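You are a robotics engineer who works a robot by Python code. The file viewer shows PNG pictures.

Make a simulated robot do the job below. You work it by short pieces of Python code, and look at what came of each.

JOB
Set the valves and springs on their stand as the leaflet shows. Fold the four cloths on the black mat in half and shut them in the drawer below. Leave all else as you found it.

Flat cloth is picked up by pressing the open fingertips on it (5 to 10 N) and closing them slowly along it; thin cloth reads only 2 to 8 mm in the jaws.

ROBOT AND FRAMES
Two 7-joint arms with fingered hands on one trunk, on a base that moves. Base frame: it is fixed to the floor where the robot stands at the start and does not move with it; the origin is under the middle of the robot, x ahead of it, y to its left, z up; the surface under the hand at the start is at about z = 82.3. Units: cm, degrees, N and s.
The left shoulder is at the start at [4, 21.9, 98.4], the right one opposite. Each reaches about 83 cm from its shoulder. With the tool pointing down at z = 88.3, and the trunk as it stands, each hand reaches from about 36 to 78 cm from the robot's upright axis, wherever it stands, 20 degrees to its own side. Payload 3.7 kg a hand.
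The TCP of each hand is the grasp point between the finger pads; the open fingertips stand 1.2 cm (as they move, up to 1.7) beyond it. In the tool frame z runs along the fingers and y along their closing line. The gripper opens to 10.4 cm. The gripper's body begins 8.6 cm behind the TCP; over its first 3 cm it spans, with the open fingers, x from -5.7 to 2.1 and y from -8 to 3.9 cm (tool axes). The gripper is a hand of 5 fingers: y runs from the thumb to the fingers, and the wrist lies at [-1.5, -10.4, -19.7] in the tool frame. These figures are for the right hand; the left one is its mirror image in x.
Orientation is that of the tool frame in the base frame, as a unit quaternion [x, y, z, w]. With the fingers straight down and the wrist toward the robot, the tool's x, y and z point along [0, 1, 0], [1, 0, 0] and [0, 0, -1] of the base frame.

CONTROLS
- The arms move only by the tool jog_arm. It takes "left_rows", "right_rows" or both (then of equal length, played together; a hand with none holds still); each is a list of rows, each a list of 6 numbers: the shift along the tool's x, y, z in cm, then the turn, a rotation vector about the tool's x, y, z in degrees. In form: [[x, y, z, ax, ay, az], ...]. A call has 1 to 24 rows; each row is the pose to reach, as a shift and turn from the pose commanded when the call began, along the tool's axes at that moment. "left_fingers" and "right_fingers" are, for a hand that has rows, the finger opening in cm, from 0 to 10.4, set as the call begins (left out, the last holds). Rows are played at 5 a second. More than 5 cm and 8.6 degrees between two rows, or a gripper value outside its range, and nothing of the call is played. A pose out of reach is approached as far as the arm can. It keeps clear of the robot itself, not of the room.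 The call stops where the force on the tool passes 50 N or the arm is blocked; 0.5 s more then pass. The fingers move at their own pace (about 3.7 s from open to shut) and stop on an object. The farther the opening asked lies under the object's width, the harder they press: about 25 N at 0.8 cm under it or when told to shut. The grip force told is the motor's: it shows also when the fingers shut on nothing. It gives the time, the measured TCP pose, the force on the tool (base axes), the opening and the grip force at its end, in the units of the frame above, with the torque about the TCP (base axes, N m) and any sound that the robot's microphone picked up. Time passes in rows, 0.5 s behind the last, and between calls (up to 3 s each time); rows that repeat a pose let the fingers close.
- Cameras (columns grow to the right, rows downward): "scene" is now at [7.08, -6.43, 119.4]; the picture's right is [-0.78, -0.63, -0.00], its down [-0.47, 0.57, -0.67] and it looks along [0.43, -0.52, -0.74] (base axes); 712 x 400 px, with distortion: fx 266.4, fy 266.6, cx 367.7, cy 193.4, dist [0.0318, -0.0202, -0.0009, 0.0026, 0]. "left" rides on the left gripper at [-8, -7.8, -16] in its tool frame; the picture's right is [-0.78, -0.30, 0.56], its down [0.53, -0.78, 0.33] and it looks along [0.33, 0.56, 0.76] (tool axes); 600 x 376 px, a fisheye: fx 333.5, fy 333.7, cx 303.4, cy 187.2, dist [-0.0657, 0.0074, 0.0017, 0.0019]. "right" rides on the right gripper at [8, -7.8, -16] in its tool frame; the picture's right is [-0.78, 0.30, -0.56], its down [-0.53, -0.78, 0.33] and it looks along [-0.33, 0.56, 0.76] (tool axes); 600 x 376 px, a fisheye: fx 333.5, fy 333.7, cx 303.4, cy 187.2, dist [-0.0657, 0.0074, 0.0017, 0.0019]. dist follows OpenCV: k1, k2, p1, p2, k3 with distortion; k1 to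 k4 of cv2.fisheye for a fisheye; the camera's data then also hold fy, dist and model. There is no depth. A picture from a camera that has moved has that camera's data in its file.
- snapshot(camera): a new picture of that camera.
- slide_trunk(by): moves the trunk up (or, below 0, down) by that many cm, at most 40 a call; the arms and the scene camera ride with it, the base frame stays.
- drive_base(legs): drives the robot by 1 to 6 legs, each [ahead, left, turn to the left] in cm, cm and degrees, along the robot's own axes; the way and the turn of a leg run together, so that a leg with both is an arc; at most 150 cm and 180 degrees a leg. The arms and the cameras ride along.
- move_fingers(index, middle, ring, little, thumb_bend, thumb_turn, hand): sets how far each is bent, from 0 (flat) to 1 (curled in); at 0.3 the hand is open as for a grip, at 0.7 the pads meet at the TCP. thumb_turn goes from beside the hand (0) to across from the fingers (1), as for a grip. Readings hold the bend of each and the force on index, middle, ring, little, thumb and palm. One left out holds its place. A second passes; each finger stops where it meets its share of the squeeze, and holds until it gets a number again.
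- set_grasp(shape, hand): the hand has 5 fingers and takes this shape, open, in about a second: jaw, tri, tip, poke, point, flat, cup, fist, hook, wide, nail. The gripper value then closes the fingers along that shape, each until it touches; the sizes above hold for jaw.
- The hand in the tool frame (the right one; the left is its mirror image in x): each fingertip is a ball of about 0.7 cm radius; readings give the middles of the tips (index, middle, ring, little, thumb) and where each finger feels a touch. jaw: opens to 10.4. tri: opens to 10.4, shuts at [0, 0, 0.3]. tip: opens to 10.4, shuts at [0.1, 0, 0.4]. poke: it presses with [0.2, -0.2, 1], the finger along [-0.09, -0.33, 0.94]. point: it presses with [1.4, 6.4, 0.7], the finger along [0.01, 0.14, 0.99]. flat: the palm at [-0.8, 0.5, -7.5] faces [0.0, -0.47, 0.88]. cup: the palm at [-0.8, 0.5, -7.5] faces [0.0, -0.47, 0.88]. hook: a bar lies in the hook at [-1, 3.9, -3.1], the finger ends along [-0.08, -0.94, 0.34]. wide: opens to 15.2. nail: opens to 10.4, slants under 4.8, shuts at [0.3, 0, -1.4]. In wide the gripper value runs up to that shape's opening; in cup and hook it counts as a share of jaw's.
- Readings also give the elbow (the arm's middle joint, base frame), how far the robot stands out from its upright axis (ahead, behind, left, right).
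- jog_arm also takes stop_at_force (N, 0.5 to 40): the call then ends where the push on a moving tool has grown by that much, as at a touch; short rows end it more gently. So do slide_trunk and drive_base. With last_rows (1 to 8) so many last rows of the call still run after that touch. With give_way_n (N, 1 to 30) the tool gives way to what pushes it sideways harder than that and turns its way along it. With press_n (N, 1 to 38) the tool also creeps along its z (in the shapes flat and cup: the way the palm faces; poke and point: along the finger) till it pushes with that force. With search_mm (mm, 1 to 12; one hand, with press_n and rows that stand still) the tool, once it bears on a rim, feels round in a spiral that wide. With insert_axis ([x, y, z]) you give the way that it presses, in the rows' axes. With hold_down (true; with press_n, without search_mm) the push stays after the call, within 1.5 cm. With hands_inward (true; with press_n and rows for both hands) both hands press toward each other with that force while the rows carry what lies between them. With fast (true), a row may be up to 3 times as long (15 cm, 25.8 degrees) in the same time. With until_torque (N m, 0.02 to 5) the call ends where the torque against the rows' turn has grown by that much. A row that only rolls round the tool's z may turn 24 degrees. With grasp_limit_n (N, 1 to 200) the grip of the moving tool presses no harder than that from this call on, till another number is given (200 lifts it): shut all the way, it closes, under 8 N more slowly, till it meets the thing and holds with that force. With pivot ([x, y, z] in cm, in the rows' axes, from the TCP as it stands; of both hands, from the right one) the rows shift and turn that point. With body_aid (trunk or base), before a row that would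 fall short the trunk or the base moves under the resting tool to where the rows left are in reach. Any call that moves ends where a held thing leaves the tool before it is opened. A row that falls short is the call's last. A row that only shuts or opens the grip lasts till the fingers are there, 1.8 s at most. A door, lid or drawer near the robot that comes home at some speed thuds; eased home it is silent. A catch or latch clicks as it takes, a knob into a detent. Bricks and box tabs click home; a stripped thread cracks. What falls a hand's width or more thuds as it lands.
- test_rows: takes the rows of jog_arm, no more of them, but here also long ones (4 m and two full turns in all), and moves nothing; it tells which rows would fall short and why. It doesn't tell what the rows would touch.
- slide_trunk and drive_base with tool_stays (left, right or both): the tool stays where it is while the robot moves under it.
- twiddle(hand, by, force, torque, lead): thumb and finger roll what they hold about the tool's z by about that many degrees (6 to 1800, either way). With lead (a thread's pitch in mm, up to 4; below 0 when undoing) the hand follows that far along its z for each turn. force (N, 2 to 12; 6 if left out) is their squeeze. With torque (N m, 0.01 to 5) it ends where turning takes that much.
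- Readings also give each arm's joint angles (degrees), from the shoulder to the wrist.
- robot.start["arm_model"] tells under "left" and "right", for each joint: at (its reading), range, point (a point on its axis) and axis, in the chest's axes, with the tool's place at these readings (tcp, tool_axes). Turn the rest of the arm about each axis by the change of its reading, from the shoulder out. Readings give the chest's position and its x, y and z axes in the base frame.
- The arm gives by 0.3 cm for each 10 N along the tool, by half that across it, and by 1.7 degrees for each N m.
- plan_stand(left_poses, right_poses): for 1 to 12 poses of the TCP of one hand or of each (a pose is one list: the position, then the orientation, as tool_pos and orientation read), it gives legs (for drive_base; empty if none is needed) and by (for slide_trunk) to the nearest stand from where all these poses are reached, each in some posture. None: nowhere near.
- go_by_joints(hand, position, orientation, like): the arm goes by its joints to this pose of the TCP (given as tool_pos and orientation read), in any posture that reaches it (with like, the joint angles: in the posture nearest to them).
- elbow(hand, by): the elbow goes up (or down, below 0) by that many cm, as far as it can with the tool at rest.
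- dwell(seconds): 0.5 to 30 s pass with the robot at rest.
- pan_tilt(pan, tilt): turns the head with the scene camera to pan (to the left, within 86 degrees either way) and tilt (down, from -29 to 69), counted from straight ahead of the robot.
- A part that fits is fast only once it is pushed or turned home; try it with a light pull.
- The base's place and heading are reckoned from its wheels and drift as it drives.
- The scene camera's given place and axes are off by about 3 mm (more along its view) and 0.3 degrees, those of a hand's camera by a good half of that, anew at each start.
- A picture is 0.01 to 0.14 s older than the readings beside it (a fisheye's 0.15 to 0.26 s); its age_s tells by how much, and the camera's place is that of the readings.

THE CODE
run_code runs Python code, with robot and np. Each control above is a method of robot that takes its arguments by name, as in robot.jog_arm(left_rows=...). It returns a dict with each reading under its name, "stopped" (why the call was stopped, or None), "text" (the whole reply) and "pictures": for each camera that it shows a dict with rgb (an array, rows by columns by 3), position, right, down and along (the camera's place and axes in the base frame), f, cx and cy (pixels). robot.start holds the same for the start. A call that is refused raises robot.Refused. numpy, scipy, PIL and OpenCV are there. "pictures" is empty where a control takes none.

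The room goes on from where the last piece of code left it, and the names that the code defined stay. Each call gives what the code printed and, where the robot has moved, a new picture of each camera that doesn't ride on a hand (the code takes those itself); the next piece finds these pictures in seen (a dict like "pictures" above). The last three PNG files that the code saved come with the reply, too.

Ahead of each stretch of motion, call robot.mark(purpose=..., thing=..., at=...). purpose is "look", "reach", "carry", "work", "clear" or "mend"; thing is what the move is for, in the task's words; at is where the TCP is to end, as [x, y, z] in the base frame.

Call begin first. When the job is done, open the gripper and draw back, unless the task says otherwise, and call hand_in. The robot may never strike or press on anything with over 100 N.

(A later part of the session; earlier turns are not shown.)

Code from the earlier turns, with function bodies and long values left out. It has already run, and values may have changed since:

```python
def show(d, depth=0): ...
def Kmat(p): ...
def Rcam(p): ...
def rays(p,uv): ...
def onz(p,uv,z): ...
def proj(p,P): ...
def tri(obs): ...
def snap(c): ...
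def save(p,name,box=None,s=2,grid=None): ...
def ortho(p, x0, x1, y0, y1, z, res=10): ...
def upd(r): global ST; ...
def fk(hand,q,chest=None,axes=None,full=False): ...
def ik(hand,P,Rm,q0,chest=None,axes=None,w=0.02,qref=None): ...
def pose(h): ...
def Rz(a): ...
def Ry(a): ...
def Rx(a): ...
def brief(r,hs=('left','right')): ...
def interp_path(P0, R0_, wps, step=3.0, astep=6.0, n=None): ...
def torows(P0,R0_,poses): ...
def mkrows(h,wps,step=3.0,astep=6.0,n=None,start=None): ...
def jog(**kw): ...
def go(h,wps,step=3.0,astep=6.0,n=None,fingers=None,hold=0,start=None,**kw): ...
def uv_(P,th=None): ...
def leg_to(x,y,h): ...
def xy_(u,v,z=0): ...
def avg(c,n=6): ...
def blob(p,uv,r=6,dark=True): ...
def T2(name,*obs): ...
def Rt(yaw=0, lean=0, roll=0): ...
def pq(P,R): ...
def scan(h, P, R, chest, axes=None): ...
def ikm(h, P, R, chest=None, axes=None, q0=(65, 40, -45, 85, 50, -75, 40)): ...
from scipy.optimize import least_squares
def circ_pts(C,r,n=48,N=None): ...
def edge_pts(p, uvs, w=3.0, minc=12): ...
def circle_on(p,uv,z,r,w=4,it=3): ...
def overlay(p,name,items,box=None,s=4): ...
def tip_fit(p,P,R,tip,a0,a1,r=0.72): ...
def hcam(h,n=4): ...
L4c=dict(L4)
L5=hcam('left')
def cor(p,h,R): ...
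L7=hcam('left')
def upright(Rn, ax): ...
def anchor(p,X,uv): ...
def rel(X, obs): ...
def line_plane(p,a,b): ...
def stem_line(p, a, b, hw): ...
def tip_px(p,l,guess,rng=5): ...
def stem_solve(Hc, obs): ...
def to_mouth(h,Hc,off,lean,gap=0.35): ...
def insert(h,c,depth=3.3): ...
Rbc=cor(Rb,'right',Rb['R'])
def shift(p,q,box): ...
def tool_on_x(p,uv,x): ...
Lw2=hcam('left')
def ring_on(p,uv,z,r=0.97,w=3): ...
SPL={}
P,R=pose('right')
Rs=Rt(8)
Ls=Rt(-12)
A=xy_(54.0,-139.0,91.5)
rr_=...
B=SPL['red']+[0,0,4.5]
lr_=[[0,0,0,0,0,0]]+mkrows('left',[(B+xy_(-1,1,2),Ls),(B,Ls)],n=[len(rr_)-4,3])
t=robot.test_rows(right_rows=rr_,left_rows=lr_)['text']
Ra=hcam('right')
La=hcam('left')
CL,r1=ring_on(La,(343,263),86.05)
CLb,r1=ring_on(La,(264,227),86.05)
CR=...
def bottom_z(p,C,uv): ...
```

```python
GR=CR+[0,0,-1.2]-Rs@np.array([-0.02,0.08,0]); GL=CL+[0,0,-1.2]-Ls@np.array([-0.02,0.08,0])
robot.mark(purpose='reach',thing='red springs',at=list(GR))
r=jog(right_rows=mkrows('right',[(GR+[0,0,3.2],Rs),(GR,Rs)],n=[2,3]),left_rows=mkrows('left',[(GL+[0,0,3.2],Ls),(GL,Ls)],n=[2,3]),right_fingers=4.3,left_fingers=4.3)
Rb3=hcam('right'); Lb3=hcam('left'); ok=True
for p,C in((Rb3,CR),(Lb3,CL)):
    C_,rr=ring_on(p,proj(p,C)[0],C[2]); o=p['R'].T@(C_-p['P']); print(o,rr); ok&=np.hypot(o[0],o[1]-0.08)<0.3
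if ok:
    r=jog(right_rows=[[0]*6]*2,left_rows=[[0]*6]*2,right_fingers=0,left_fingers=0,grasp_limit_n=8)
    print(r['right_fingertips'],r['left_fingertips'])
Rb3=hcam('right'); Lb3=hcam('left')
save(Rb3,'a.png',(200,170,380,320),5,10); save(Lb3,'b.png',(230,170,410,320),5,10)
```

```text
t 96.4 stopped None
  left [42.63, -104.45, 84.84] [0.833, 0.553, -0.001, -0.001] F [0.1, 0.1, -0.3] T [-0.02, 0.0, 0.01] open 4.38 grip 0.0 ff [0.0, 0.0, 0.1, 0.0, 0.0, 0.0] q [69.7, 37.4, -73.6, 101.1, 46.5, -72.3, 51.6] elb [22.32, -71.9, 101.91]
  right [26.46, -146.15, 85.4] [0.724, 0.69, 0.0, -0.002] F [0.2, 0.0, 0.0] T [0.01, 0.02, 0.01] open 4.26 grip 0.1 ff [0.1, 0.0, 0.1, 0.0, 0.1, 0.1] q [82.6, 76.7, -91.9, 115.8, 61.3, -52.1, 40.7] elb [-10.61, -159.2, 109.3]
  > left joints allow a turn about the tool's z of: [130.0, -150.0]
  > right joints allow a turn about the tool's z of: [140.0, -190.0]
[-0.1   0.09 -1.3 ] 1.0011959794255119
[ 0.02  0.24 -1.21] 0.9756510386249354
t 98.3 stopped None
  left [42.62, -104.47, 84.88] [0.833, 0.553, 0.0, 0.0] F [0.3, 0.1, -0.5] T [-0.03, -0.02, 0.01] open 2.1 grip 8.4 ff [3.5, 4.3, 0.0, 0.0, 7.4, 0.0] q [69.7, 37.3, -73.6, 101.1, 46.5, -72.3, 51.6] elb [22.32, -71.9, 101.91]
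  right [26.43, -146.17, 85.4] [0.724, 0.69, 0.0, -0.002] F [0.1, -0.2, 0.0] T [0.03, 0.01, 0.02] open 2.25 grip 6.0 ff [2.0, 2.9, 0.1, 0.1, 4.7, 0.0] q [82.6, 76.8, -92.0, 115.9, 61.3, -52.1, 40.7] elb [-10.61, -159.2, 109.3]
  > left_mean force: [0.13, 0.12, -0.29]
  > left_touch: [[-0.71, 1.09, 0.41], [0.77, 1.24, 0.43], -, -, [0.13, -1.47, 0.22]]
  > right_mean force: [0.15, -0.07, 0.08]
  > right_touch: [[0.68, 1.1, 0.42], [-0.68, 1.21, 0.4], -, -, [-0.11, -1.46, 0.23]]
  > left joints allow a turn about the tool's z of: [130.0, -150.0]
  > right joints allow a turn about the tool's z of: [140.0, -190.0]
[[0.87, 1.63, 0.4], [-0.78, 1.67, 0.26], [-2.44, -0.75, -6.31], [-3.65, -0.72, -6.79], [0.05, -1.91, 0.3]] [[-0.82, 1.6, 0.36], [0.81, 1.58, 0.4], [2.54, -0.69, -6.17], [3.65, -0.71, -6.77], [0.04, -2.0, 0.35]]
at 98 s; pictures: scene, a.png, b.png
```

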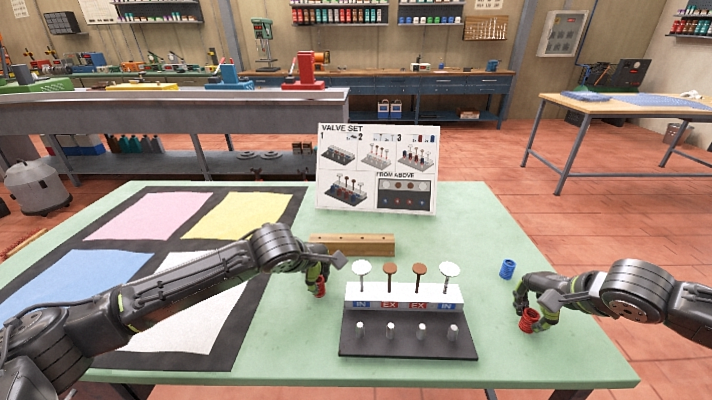

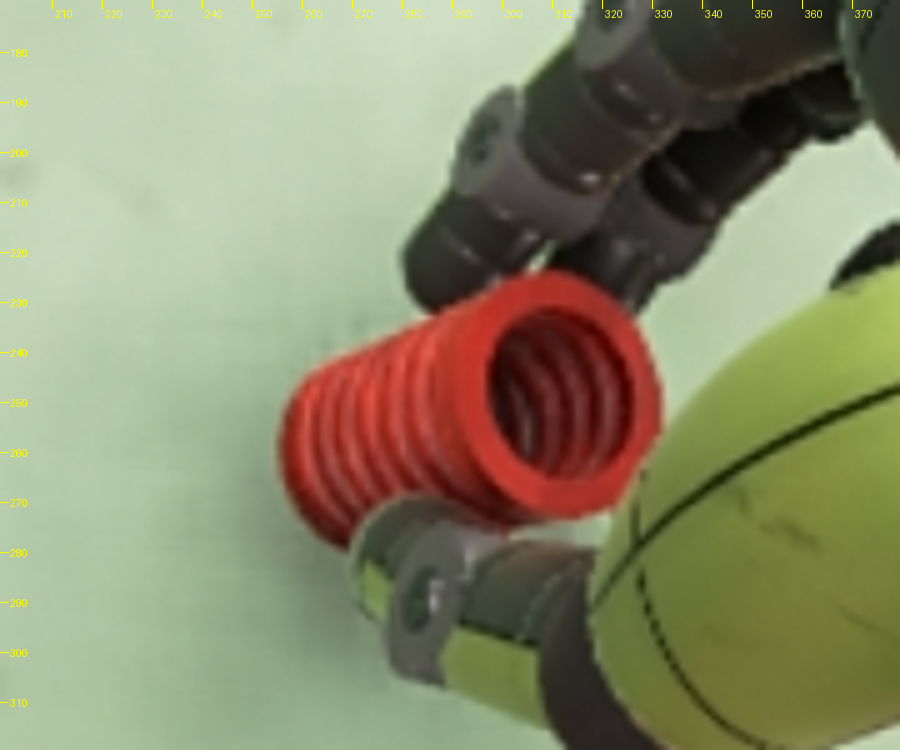

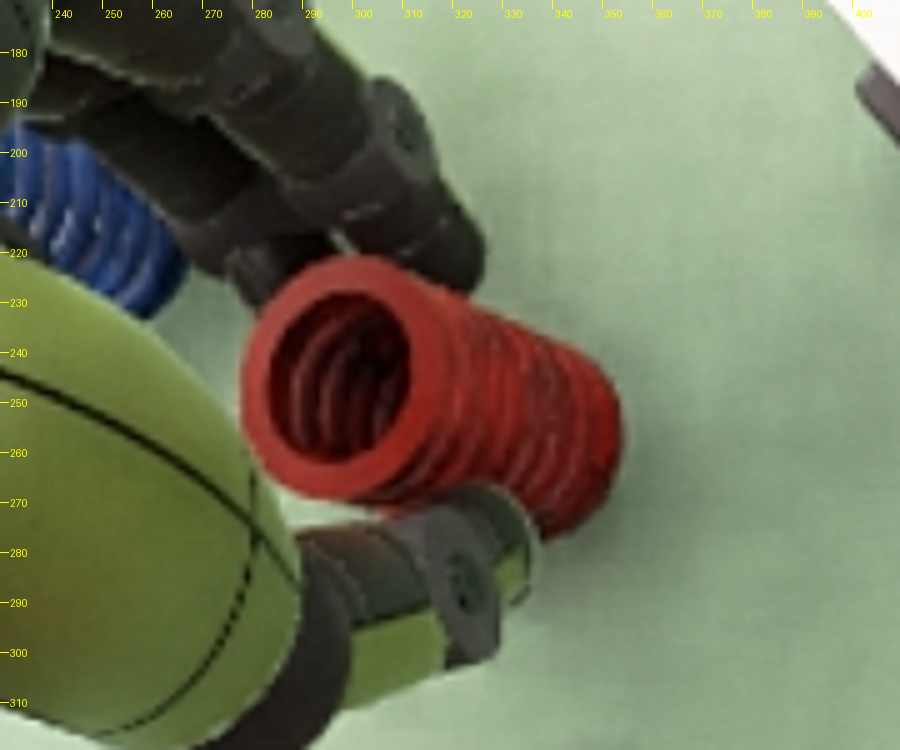

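```python
PR,R=pose('right'); PL,L=pose('left')
A=xy_(50.85,-116.1,90.9); B=xy_(52,-88,91)
THING='red spring (right)'
robot.mark(purpose='carry',thing='red springs',at=list(A))
rr_=mkrows('right',[(PR+[0,0,1.2],R),(PR+xy_(-0.7,1.5,5.2),R),(xy_(50.2,-129,91.5),Rs),(xy_(50.3,-119,91.3),Rs),(A,Rs)],n=[1,2,3,4,2])
lr_=mkrows('left',[(PL+[0,0,1.2],L),(PL+xy_(-1,1,5),L),(B,Ls)],n=[1,3,8])
print(robot.test_rows(right_rows=rr_,left_rows=lr_)['text'])
r=jog(right_rows=rr_,left_rows=lr_)
R8=hcam('right'); L8=hcam('left'); S8=avg('scene')
save(R8,'a.png',(60,100,380,376),4,10); save(L8,'b.png',(400,0,600,220),5,10); save(S8,'c.png',(380,260,480,360),9,10)
```

```text
every row is in reach
left fingertips at the last pose, as now bent (base frame): [[35.4, -97.8, 90.6], [36.1, -96.2, 90.6], [34.6, -93.8, 97.2], [35.0, -92.7, 97.8], [32.4, -95.6, 90.7]]
right fingertips at the last pose, as now bent (base frame): [[29.4, -122.9, 90.5], [29.4, -124.6, 90.6], [26.9, -126.1, 97.2], [26.9, -127.2, 97.7], [25.8, -123.6, 90.6]]
t 101.9 stopped None
  left [34.27, -96.32, 91.04] [0.833, 0.553, -0.001, 0.0] F [-0.3, 0.1, -0.7] T [-0.02, -0.06, 0.02] open 2.07 grip 7.9 ff [3.9, 4.2, 0.0, 0.0, 7.5, 0.0] q [72.1, 56.5, -68.4, 126.3, 55.5, -79.5, 55.6] elb [17.31, -63.11, 105.4]
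  right [27.77, -123.55, 90.93] [0.725, 0.689, -0.001, 0.001] F [0.0, 0.2, -0.6] T [-0.02, 0.0, -0.02] open 2.19 grip 5.5 ff [1.9, 2.7, 0.0, 0.0, 4.3, 0.1] q [90.1, 42.5, -89.8, 126.6, 53.9, -82.0, 78.5] elb [6.72, -151.91, 110.69]
  > left_touch: [[-0.68, 1.05, 0.38], [0.69, 1.22, 0.33], -, -, [0.07, -1.43, 0.34]]
  > right_touch: [[0.73, 1.13, 0.41], [-0.7, 1.15, 0.39], -, -, [-0.06, -1.37, 0.32]]
  > left joints allow a turn about the tool's z of: [210.0, -120.0]
  > right joints allow a turn about the tool's z of: [100.0, -230.0]
at 102 s; pictures: scene, a.png, b.png, c.png
```

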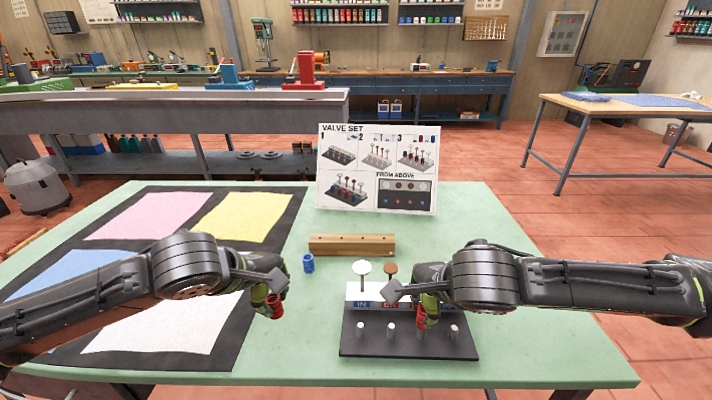

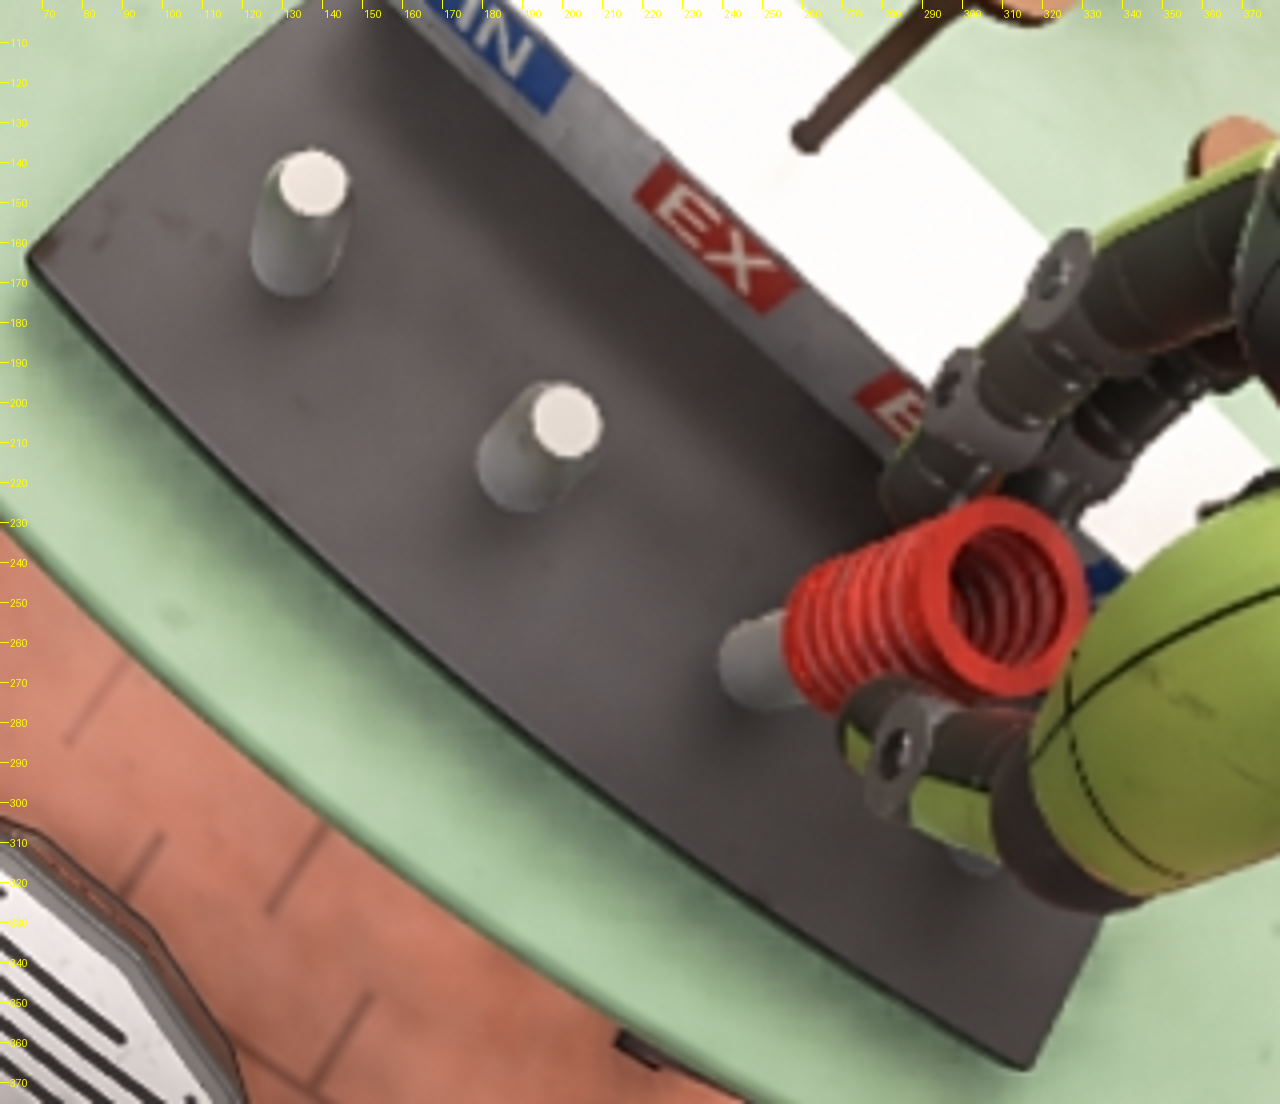

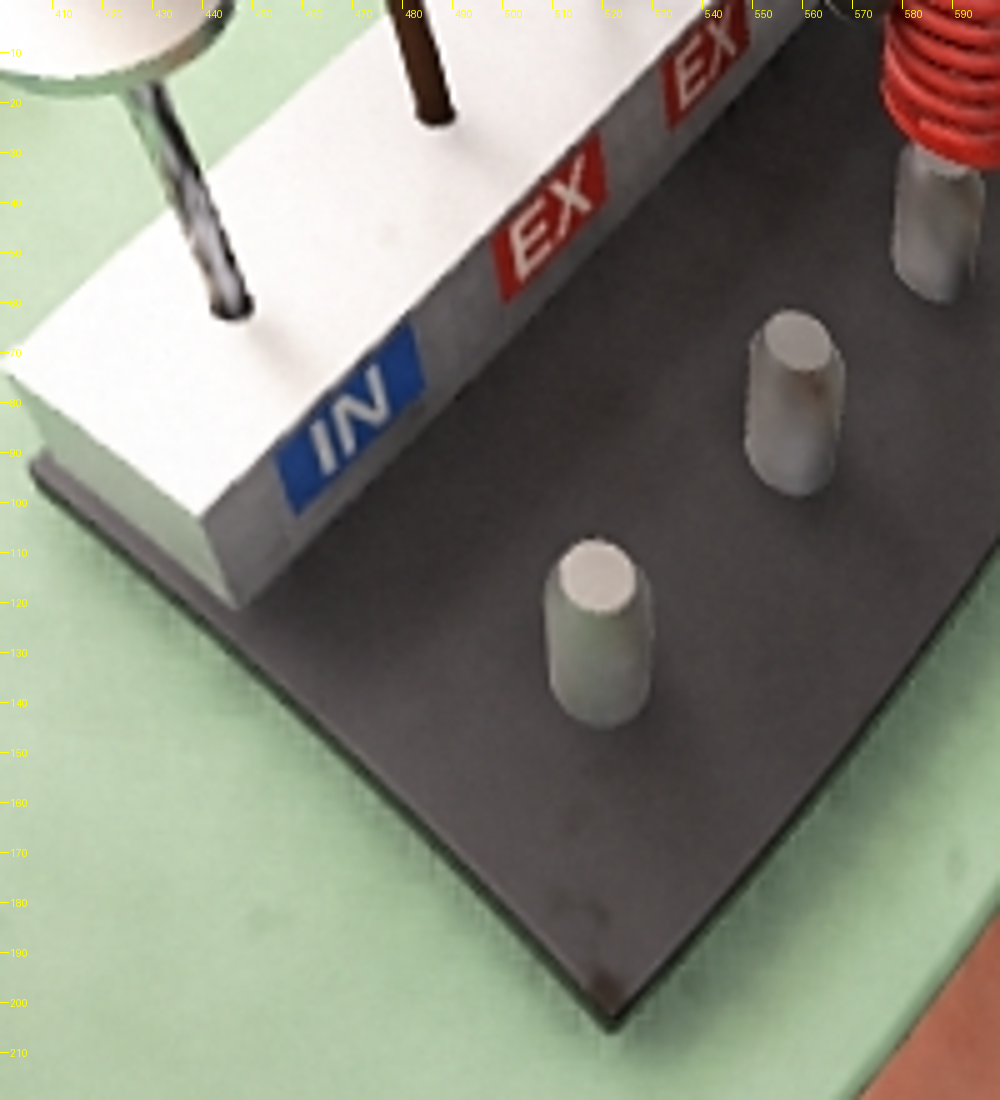

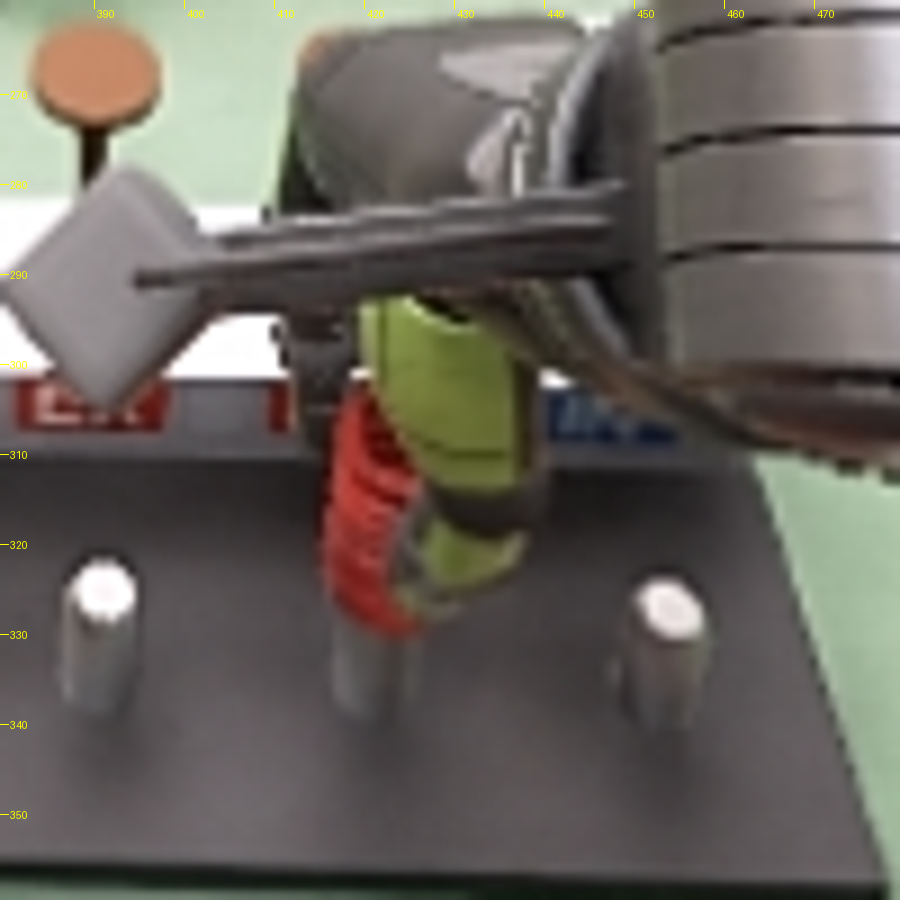

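```python
def spring_fit(p,ztop=-1.25,L=4.3,a0=(-75,75)):
    P,R=p['P'],p['R']; x=np.array([0,0.05,ztop,0,0.])
    def model(x):
        C=P+R@x[:3]; N=R@np.array([x[3],x[4],1.]); N/=np.linalg.norm(N); return C,N
    for it in range(4):
        C,N=model(x); w=4 if it==0 else 2
        Ei=edge_pts(p,proj(p,circ_pts(C,0.975,48,N)),w)
        ub=proj(p,circ_pts(C+N*L,1.4,72,N)); cb=proj(p,C+N*L)[0]; t=cb-proj(p,C)[0]; t/=np.linalg.norm(t)
        Eb=edge_pts(p,ub,w,8); dd=Eb-cb; ang=np.degrees(np.arctan2(-dd[:,1]*abs(t[0])+dd[:,0]*t[1]*np.sign(t[0]),dd@t)); Eb=Eb[(ang>-35)&(ang<70)]
        def f(x):
            C,N=model(x); out=[]
            for E,Cc,r in((Ei,C,0.975),(Eb,C+N*L,1.4)):
                d=rays(p,E); Q=p['position']+d*(((Cc-p['position'])@N)/(d@N))[:,None]; out.append(np.linalg.norm(Q-Cc,axis=1)-r)
            return np.r_[out[0],out[1],0.15*(x[2]-ztop)]
        x=least_squares(f,x,loss='soft_l1',f_scale=0.03).x
    C,N=model(x); print('spring top',x[:3],'tilt',np.degrees(x[3:]),'bottom',R.T@(C+N*L-P))
    return C,N,C+N*L,[(Ei,(0,255,0)),(Eb,(0,255,255))]
C,N,Bt,its=spring_fit(R8); overlay(R8,'a.png',its,(230,200,350,300),8)
for z in(86.1,86.4,86.7):
    a,ra,_=circle_on(R8,(138,145),z,0.62,2.5); b,rb,_=circle_on(R8,(201,204),z,0.62,2.5); print(z,uv_(a),uv_(b),ra,rb,np.linalg.norm(a-b),'peg2',uv_(2*b-a))
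print('bottom',uv_(Bt))
for z in(85.3,85.6,85.9):
    a,ra,_=circle_on(L8,(519,114.5),z,0.62,2.5); b,rb,_=circle_on(L8,(559,67),z,0.62,2.5); print(z,uv_(a),uv_(b),ra,rb,np.linalg.norm(a-b),'peg2',uv_(2*b-a))
```

```text
spring top [-0.01 -0.08 -1.43] tilt [-0.34  1.15] bottom [-0.03  0.01  2.87]
86.1 [  51.72 -104.1    86.1 ] [  51.53 -110.22   86.1 ] 0.6207944169846114 0.6230269432840864 6.127421025737703 peg2 [  51.34 -116.35   86.1 ]
86.4 [  51.58 -104.17   86.4 ] [  51.4 -110.2   86.4] 0.6118608536099562 0.6140353867946191 6.039026052135492 peg2 [  51.21 -116.24   86.4 ]
86.7 [  51.45 -104.24   86.7 ] [  51.26 -110.19   86.7 ] 0.6029167506177314 0.6050467064593564 5.950643919710591 peg2 [  51.08 -116.13   86.7 ]
bottom [  50.85 -116.02   88.06]
85.3 [  51.14 -104.76   85.3 ] [  50.98 -110.94   85.3 ] 0.6199862403766214 0.6220476739042425 6.183972253105353 peg2 [  50.81 -117.12   85.3 ]
85.6 [  51.02 -104.62   85.6 ] [  50.86 -110.71   85.6 ] 0.6114418050952907 0.6134792977730644 6.098703664638683 peg2 [  50.7  -116.81   85.6 ]
85.9 [  50.91 -104.47   85.9 ] [  50.75 -110.49   85.9 ] 0.6028921356158212 0.6049178592697647 6.013423111834242 peg2 [  50.59 -116.5    85.9 ]
at 102 s; pictures: a.png
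```

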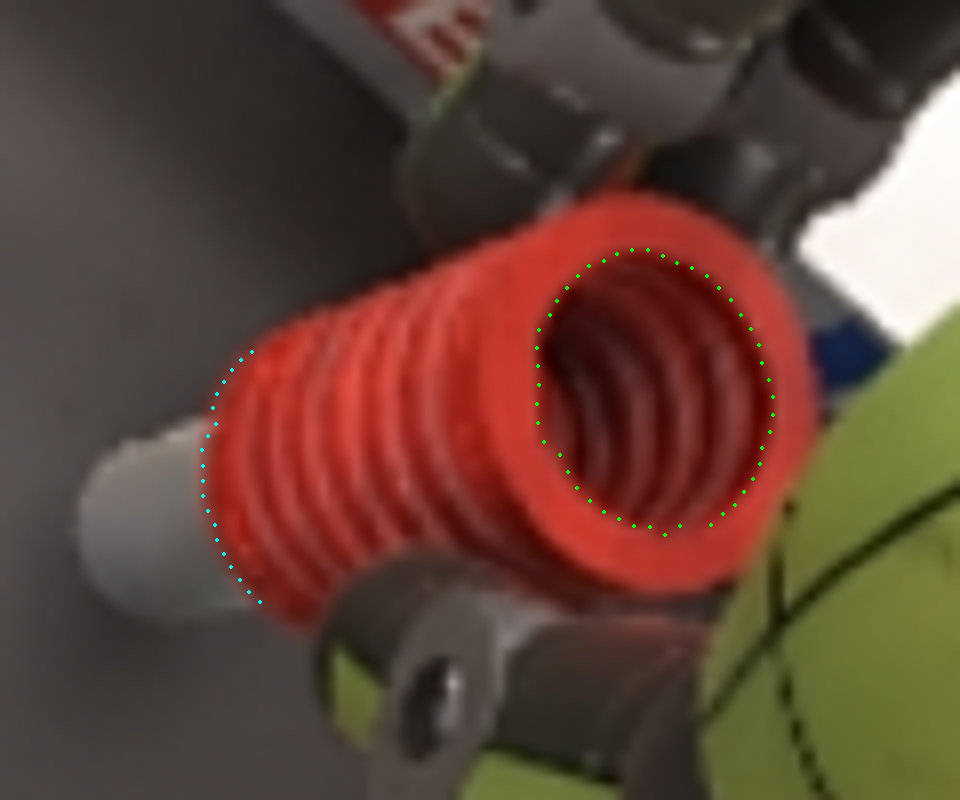

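```python
def seat(h,peg,Bt,extra=0.25):
    P,R=pose(h); c=np.array([peg[0]-Bt[0],peg[1]-Bt[1],0]); gap=Bt[2]-peg[2]; print('corr',uv_(c),'gap',gap)
    robot.mark(purpose='carry',thing=THING,at=list(P+c+[0,0,-gap-3.1]))
    return go(h,[(P+c+[0,0,-(gap-0.7)],R),(P+c+[0,0,-gap-3.1-extra],R)],n=[2,9],stop_at_force=3)
r=seat('right',xy_(51.2,-116.23,86.4),Bt)
R9=hcam('right'); L9=hcam('left'); save(R9,'a.png',(160,140,400,330),5,10); save(L9,'b.png',(500,0,600,120),8,10)
```

```text
corr [ 0.35 -0.21  0.  ] gap 1.6631887677720698
t 104.7 stopped stopped in row 11 (right hand): the force on the tool changed by as much as was asked; the commanded pose now lies on the row's line, as far along as the tool got
  right [28.08, -123.82, 86.54] [0.725, 0.689, -0.002, 0.002] F [0.0, 0.8, 0.3] T [0.01, 0.02, 0.0] open 2.19 grip 6.4 ff [2.3, 2.9, 0.0, 0.0, 5.4, 0.0] q [84.2, 42.6, -92.7, 125.3, 46.2, -78.9, 79.5] elb [6.49, -151.89, 108.08]
  > left_touch: [[-0.74, 1.01, 0.42], [0.7, 1.27, 0.29], -, -, [0.03, -1.37, 0.36]]
  > right_touch: [[0.67, 1.07, 0.4], [-0.86, 1.23, 0.46], -, -, [-0.03, -1.34, 0.29]]
  > right joints allow a turn about the tool's z of: [100.0, -230.0]
  > stopped in row 11 (right hand): the force on the tool changed by as much as was asked; the commanded pose now lies on the row's line, as far along as the tool got
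at 105 s; pictures: scene, a.png, b.png
```

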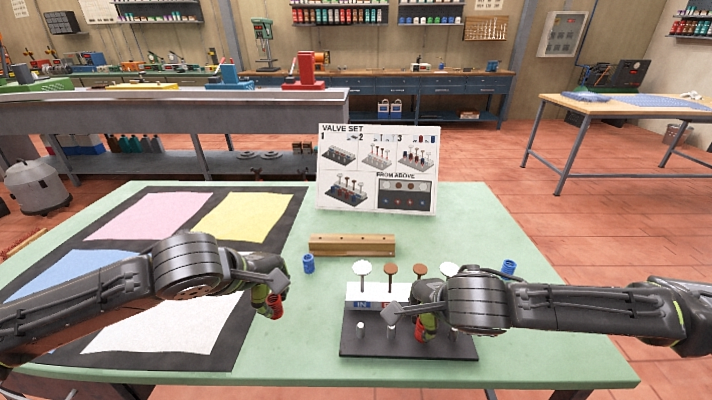

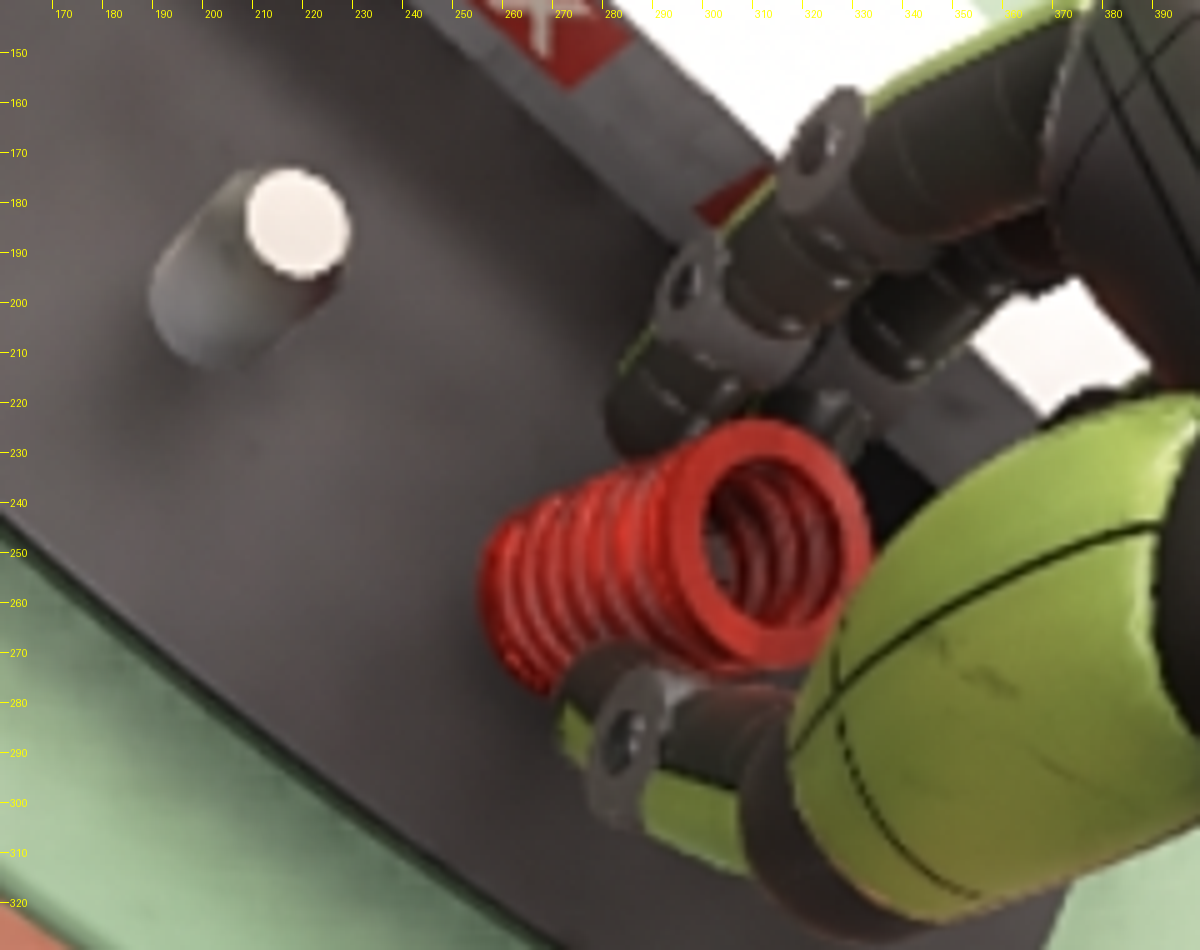

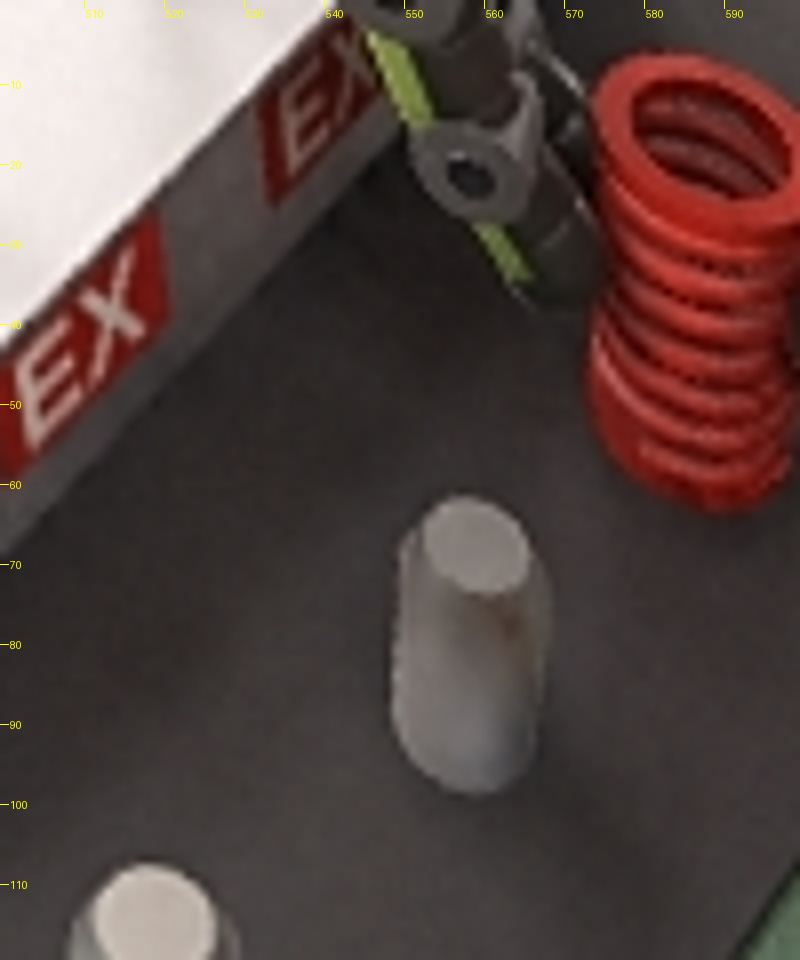

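```python
PR,R=pose('right'); PL,L=pose('left')
A=xy_(68.5,-140.7,91.3); B=xy_(50.7,-110.5,90.2)
THING='red spring (left)'
robot.mark(purpose='carry',thing=THING,at=list(B))
rr_=[[0]*6]+mkrows('right',[(PR+[0,0,3.4],R),(PR+xy_(-1.2,-2.5,5.5),R),(xy_(50,-129,92.8),Rs),(xy_(54,-135,93),Rs),(A+xy_(-2,0.5,1.2),Rs),(A,Rs)],n=[2,1,3,2,4,2])
lr_=[[0]*6]*4+mkrows('left',[(xy_(50.2,-97,91),Ls),(xy_(50.2,-107.5,90.8),Ls),(B,Ls)],n=[4,5,2])
print(len(rr_),len(lr_),robot.test_rows(right_rows=rr_,left_rows=lr_)['text'])
r=jog(right_rows=rr_,left_rows=lr_,right_fingers=4.0)
Ra=hcam('right'); L8=hcam('left'); S8=avg('scene')
save(Ra,'b.png',(60,60,420,376),3,10); save(L8,'a.png',(230,60,560,376),4,10)
```

```text
15 15 every row is in reach
left fingertips at the last pose, as now bent (base frame): [[29.8, -119.6, 89.8], [30.5, -118.0, 89.9], [29.3, -115.7, 96.7], [29.6, -114.5, 97.2], [26.9, -117.4, 89.9]]
right fingertips at the last pose, as now bent (base frame): [[42.0, -150.6, 90.8], [42.0, -152.4, 90.8], [39.8, -153.9, 97.7], [39.6, -155.1, 98.2], [38.4, -151.3, 90.9]]
t 109.6 stopped None
  left [28.74, -118.16, 90.22] [0.833, 0.553, 0.001, -0.001] F [0.2, 0.3, -0.9] T [-0.04, 0.02, -0.01] open 2.13 grip 8.2 ff [3.9, 3.8, 0.1, 0.0, 7.4, 0.0] q [76.3, 14.2, -77.2, 112.0, 43.7, -96.8, 76.6] elb [25.51, -84.59, 103.6]
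  right [40.38, -151.4, 91.19] [0.727, 0.687, 0.001, 0.0] F [0.0, -0.2, 0.1] T [0.05, -0.01, 0.02] open 3.99 grip 0.1 ff [0.0, 0.0, 0.1, 0.0, 0.1, 0.1] q [88.7, 55.9, -86.9, 78.4, 78.3, -56.1, 17.8] elb [0.51, -156.01, 110.23]
  > left_touch: [[-0.66, 1.16, 0.39], [0.7, 1.2, 0.22], -, -, [0.1, -1.34, 0.28]]
  > left joints allow a turn about the tool's z of: [220.0, -110.0]
  > right joints allow a turn about the tool's z of: [120.0, -60.0]
at 110 s; pictures: scene, b.png, a.png
```

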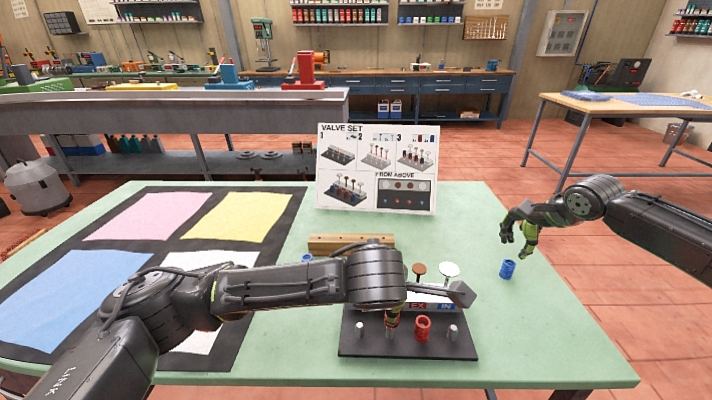

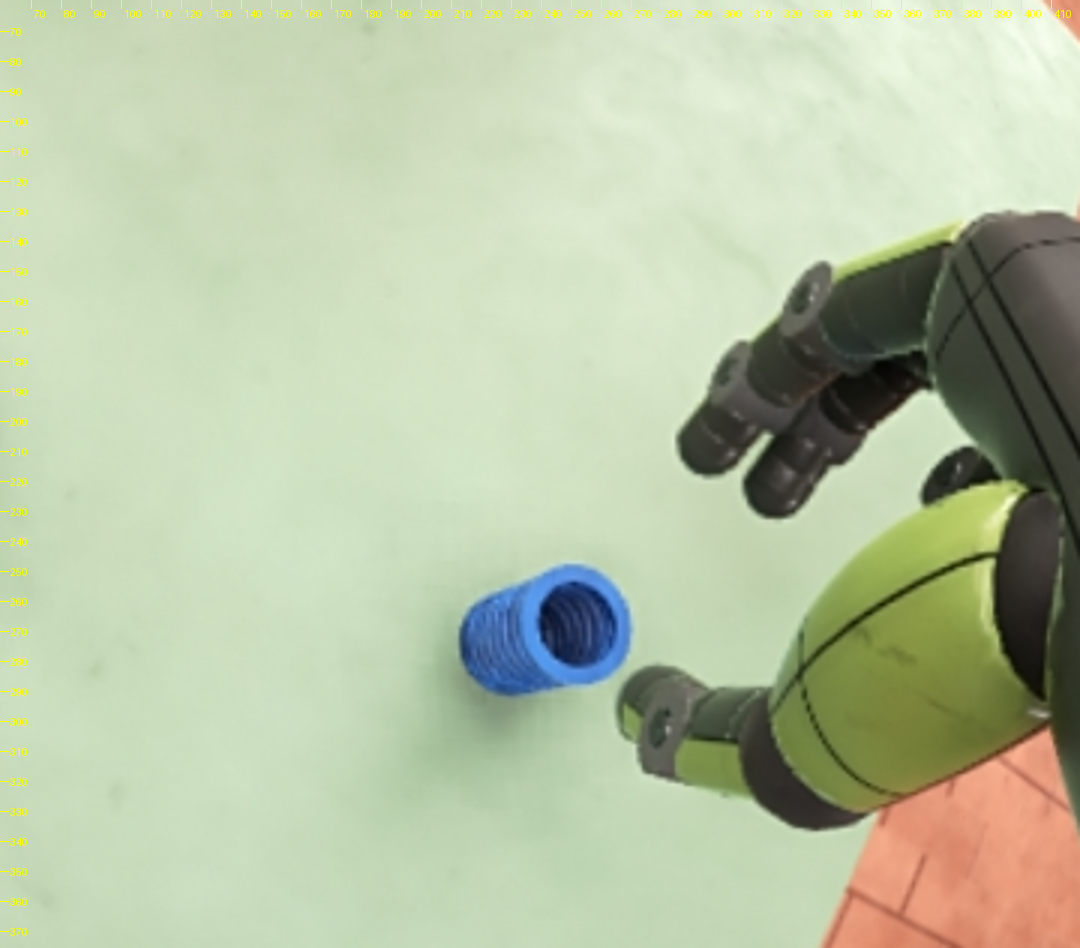

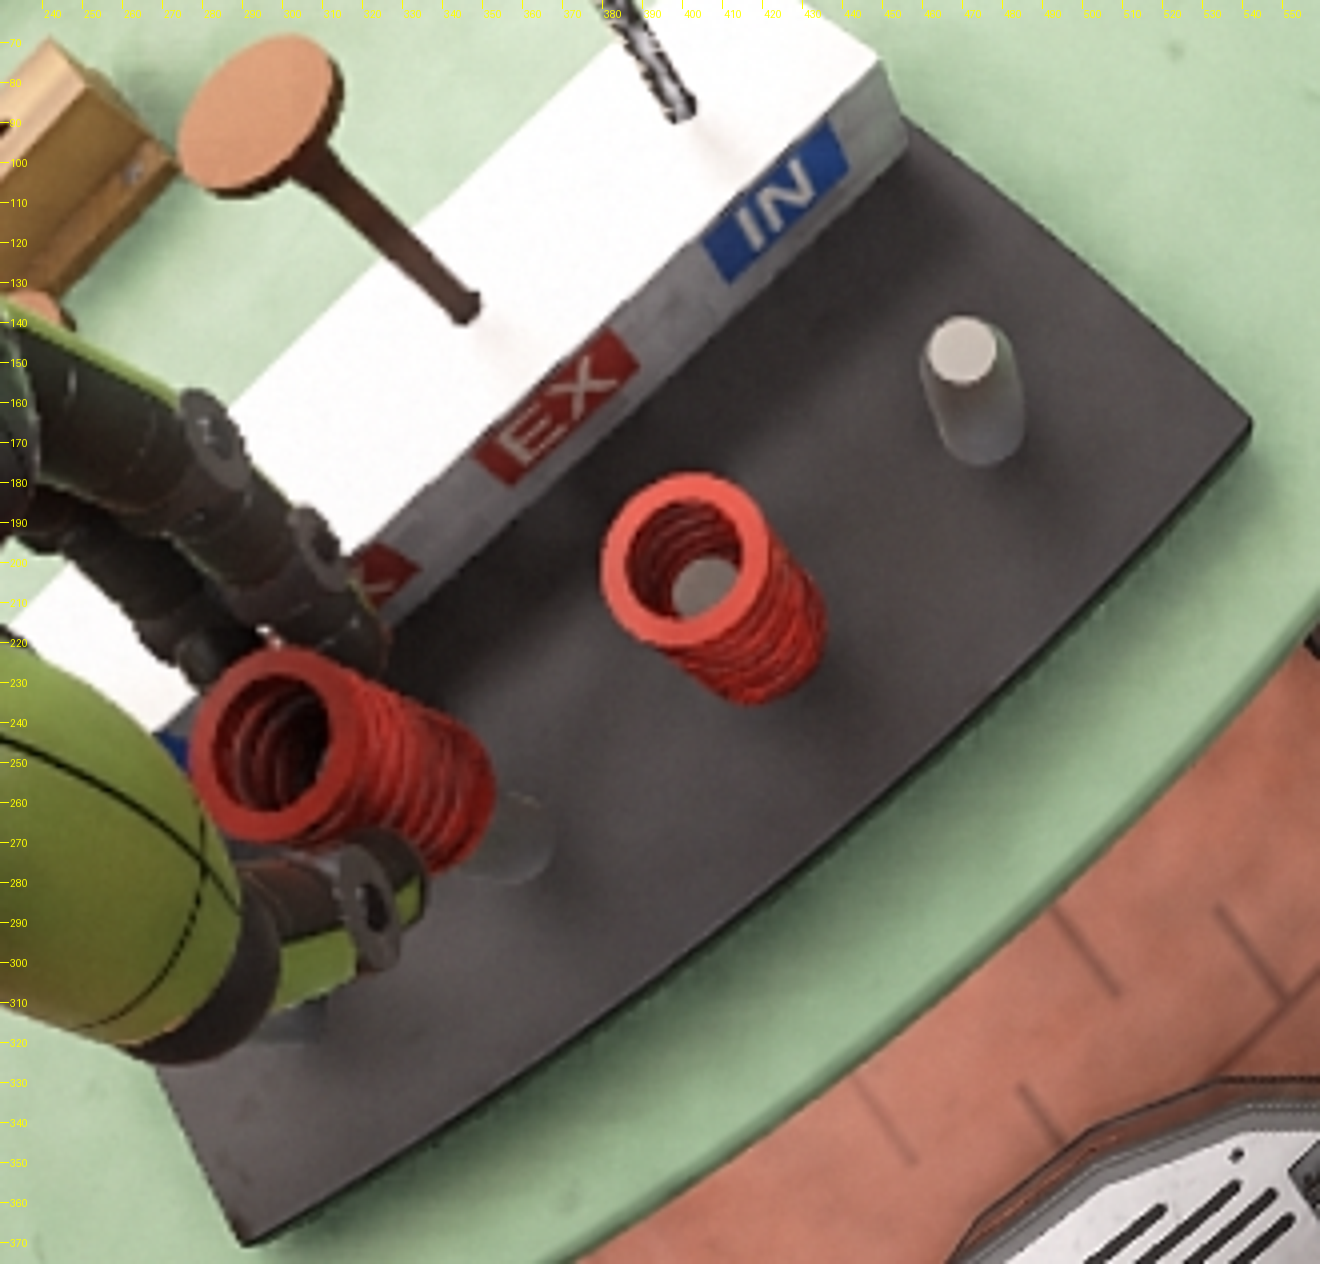

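```python
C,N,Bt,its=spring_fit(L8)
for z in(85.5,85.8,86.1):
    a,ra,_=circle_on(L8,(470,146.5),z,0.61,2.5); b=onz(L8,(406.3,207.4),z)[0]; 
    s,rs,_=circle_on(L8,(400.5,199.3),z+1.3,0.975,2.5)
    print(z,uv_(a),uv_(b),ra,np.linalg.norm(a-b),'peg1',uv_(2*b-a),'spring',uv_(s),rs)
    print('   holes',uv_(onz(L8,[(345.6,136),(399.3,86)],z-0.1)))
print('bottom',uv_(Bt))
for z in (86.5,86.7):
    CR,r2=ring_on(Ra,(252,267.5),z); print('R',z,uv_(CR),r2,Ra['R'].T@(CR-Ra['P']))
a,ra,_=circle_on(L8,(470,146.5),85.8,0.61,2.5); p1=a+xy_(0.34,12.08,0)
overlay(L8,'a.png',its+[(proj(L8,circ_pts(p1+[0,0,-2.9],0.9)),(255,255,0)),(proj(L8,circ_pts(a+[0,0,-2.9],0.9)),(255,255,0)),(proj(L8,circ_pts(a+xy_(0.17,6.04,0),0.61)),(255,255,0))],(270,120,500,300),6)
```

```text
spring top [-0.1  -0.05 -1.34] tilt [ 0.98 -0.21] bottom [-0.03 -0.06  2.96]
85.5 [  50.55 -122.34   85.5 ] [  50.72 -116.2    85.5 ] 0.621793737593351 6.144000215808464 peg1 [  50.88 -110.05   85.5 ] spring [  50.86 -116.3    86.8 ] 1.0075614488702265
   holes [[  59.01 -116.41   85.4 ]
 [  58.81 -122.56   85.4 ]]
85.8 [  50.42 -122.26   85.8 ] [  50.59 -116.21   85.8 ] 0.6127858815402114 6.0549813044525544 peg1 [  50.75 -110.15   85.8 ] spring [  50.71 -116.31   87.1 ] 0.9920107549930218
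   holes [[  58.75 -116.42   85.7 ]
 [  58.56 -122.48   85.7 ]]
86.1 [  50.29 -122.18   86.1 ] [  50.45 -116.22   86.1 ] 0.6037607832022014 5.965950501467689 peg1 [  50.61 -110.25   86.1 ] spring [  50.57 -116.32   87.4 ] 0.976473366329753
   holes [[  58.5  -116.43   86.  ]
 [  58.31 -122.4    86.  ]]
bottom [  50.69 -110.51   87.26]
R 86.5 [  67.79 -140.49   86.5 ] 0.998209759197007 [ 0.51 -0.68  4.69]
R 86.7 [  67.71 -140.43   86.7 ] 0.9885566269149805 [ 0.58 -0.75  4.49]
at 110 s; pictures: a.png
```

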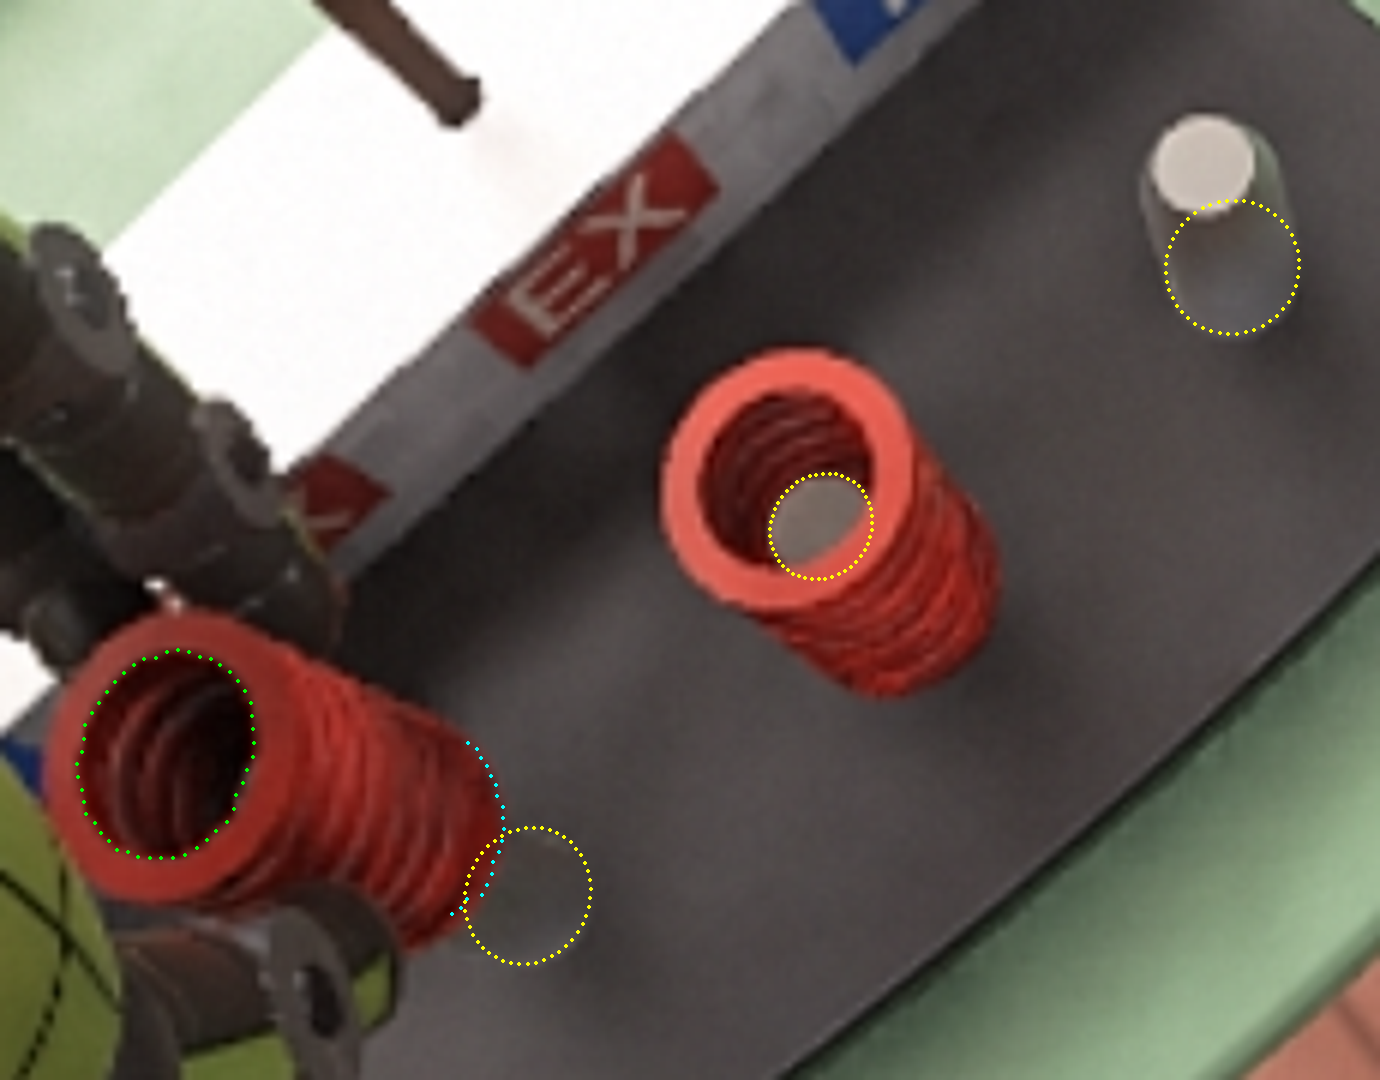

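```python
CR,r2=ring_on(Ra,(252,267.5),86.8)
GR=CR+[0,0,-1.25]-Rs@np.array([-0.02,0.05,0])
peg=xy_(50.74,-110.17,85.85); P,R=pose('left'); c=np.array([peg[0]-Bt[0],peg[1]-Bt[1],0]); gap=Bt[2]-peg[2]
robot.mark(purpose='carry',thing=THING,at=list(P+c+[0,0,-gap-2.9]))
lr_=mkrows('left',[(P+c+[0,0,-(gap-0.7)],R),(P+c+[0,0,-gap-3.2],R)],n=[3,9])
rr_=mkrows('right',[(GR+[0,0,3.4],Rs),(GR,Rs)],n=[3,7]); rr_+=[rr_[-1]]*2
r=jog(left_rows=lr_,right_rows=rr_,stop_at_force=3,right_fingers=4.3)
Rb3=hcam('right'); L9=hcam('left')
C_,rr=ring_on(Rb3,proj(Rb3,CR)[0],CR[2]); o=Rb3['R'].T@(C_-Rb3['P']); print(o,rr)
save(Rb3,'a.png',(200,170,380,320),5,10); save(L9,'b.png',(230,130,450,320),5,10)
```

```text
t 113.1 stopped stopped in row 12 (left hand): the force on the tool changed by as much as was asked; the commanded pose now lies on the row's line, as far along as the tool got
  left [28.81, -117.88, 86.1] [0.833, 0.553, 0.001, -0.001] F [0.2, 0.1, 0.7] T [-0.03, -0.03, 0.0] open 2.1 grip 7.9 ff [4.6, 4.0, 0.1, 0.1, 7.6, 0.0] q [71.9, 15.4, -80.5, 111.7, 38.4, -93.3, 77.1] elb [24.89, -83.79, 101.2]
  right [39.64, -150.65, 85.59] [0.724, 0.69, 0.0, -0.001] F [0.1, -0.1, 0.1] T [0.02, 0.01, 0.01] open 4.26 grip 0.0 ff [0.0, 0.0, 0.0, 0.0, 0.0, 0.1] q [82.4, 56.5, -87.8, 80.4, 74.2, -49.8, 20.7] elb [0.12, -156.09, 108.07]
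  > left_touch: [[-0.79, 1.11, 0.45], [0.73, 1.03, 0.4], -, -, [-0.06, -1.5, 0.3]]
  > left joints allow a turn about the tool's z of: [220.0, -110.0]
  > right joints allow a turn about the tool's z of: [120.0, -70.0]
  > stopped in row 12 (left hand): the force on the tool changed by as much as was asked; the commanded pose now lies on the row's line, as far along as the tool got
[-0.12  0.01 -1.21] 0.9850316755081369
at 113 s; pictures: scene, a.png, b.png
```

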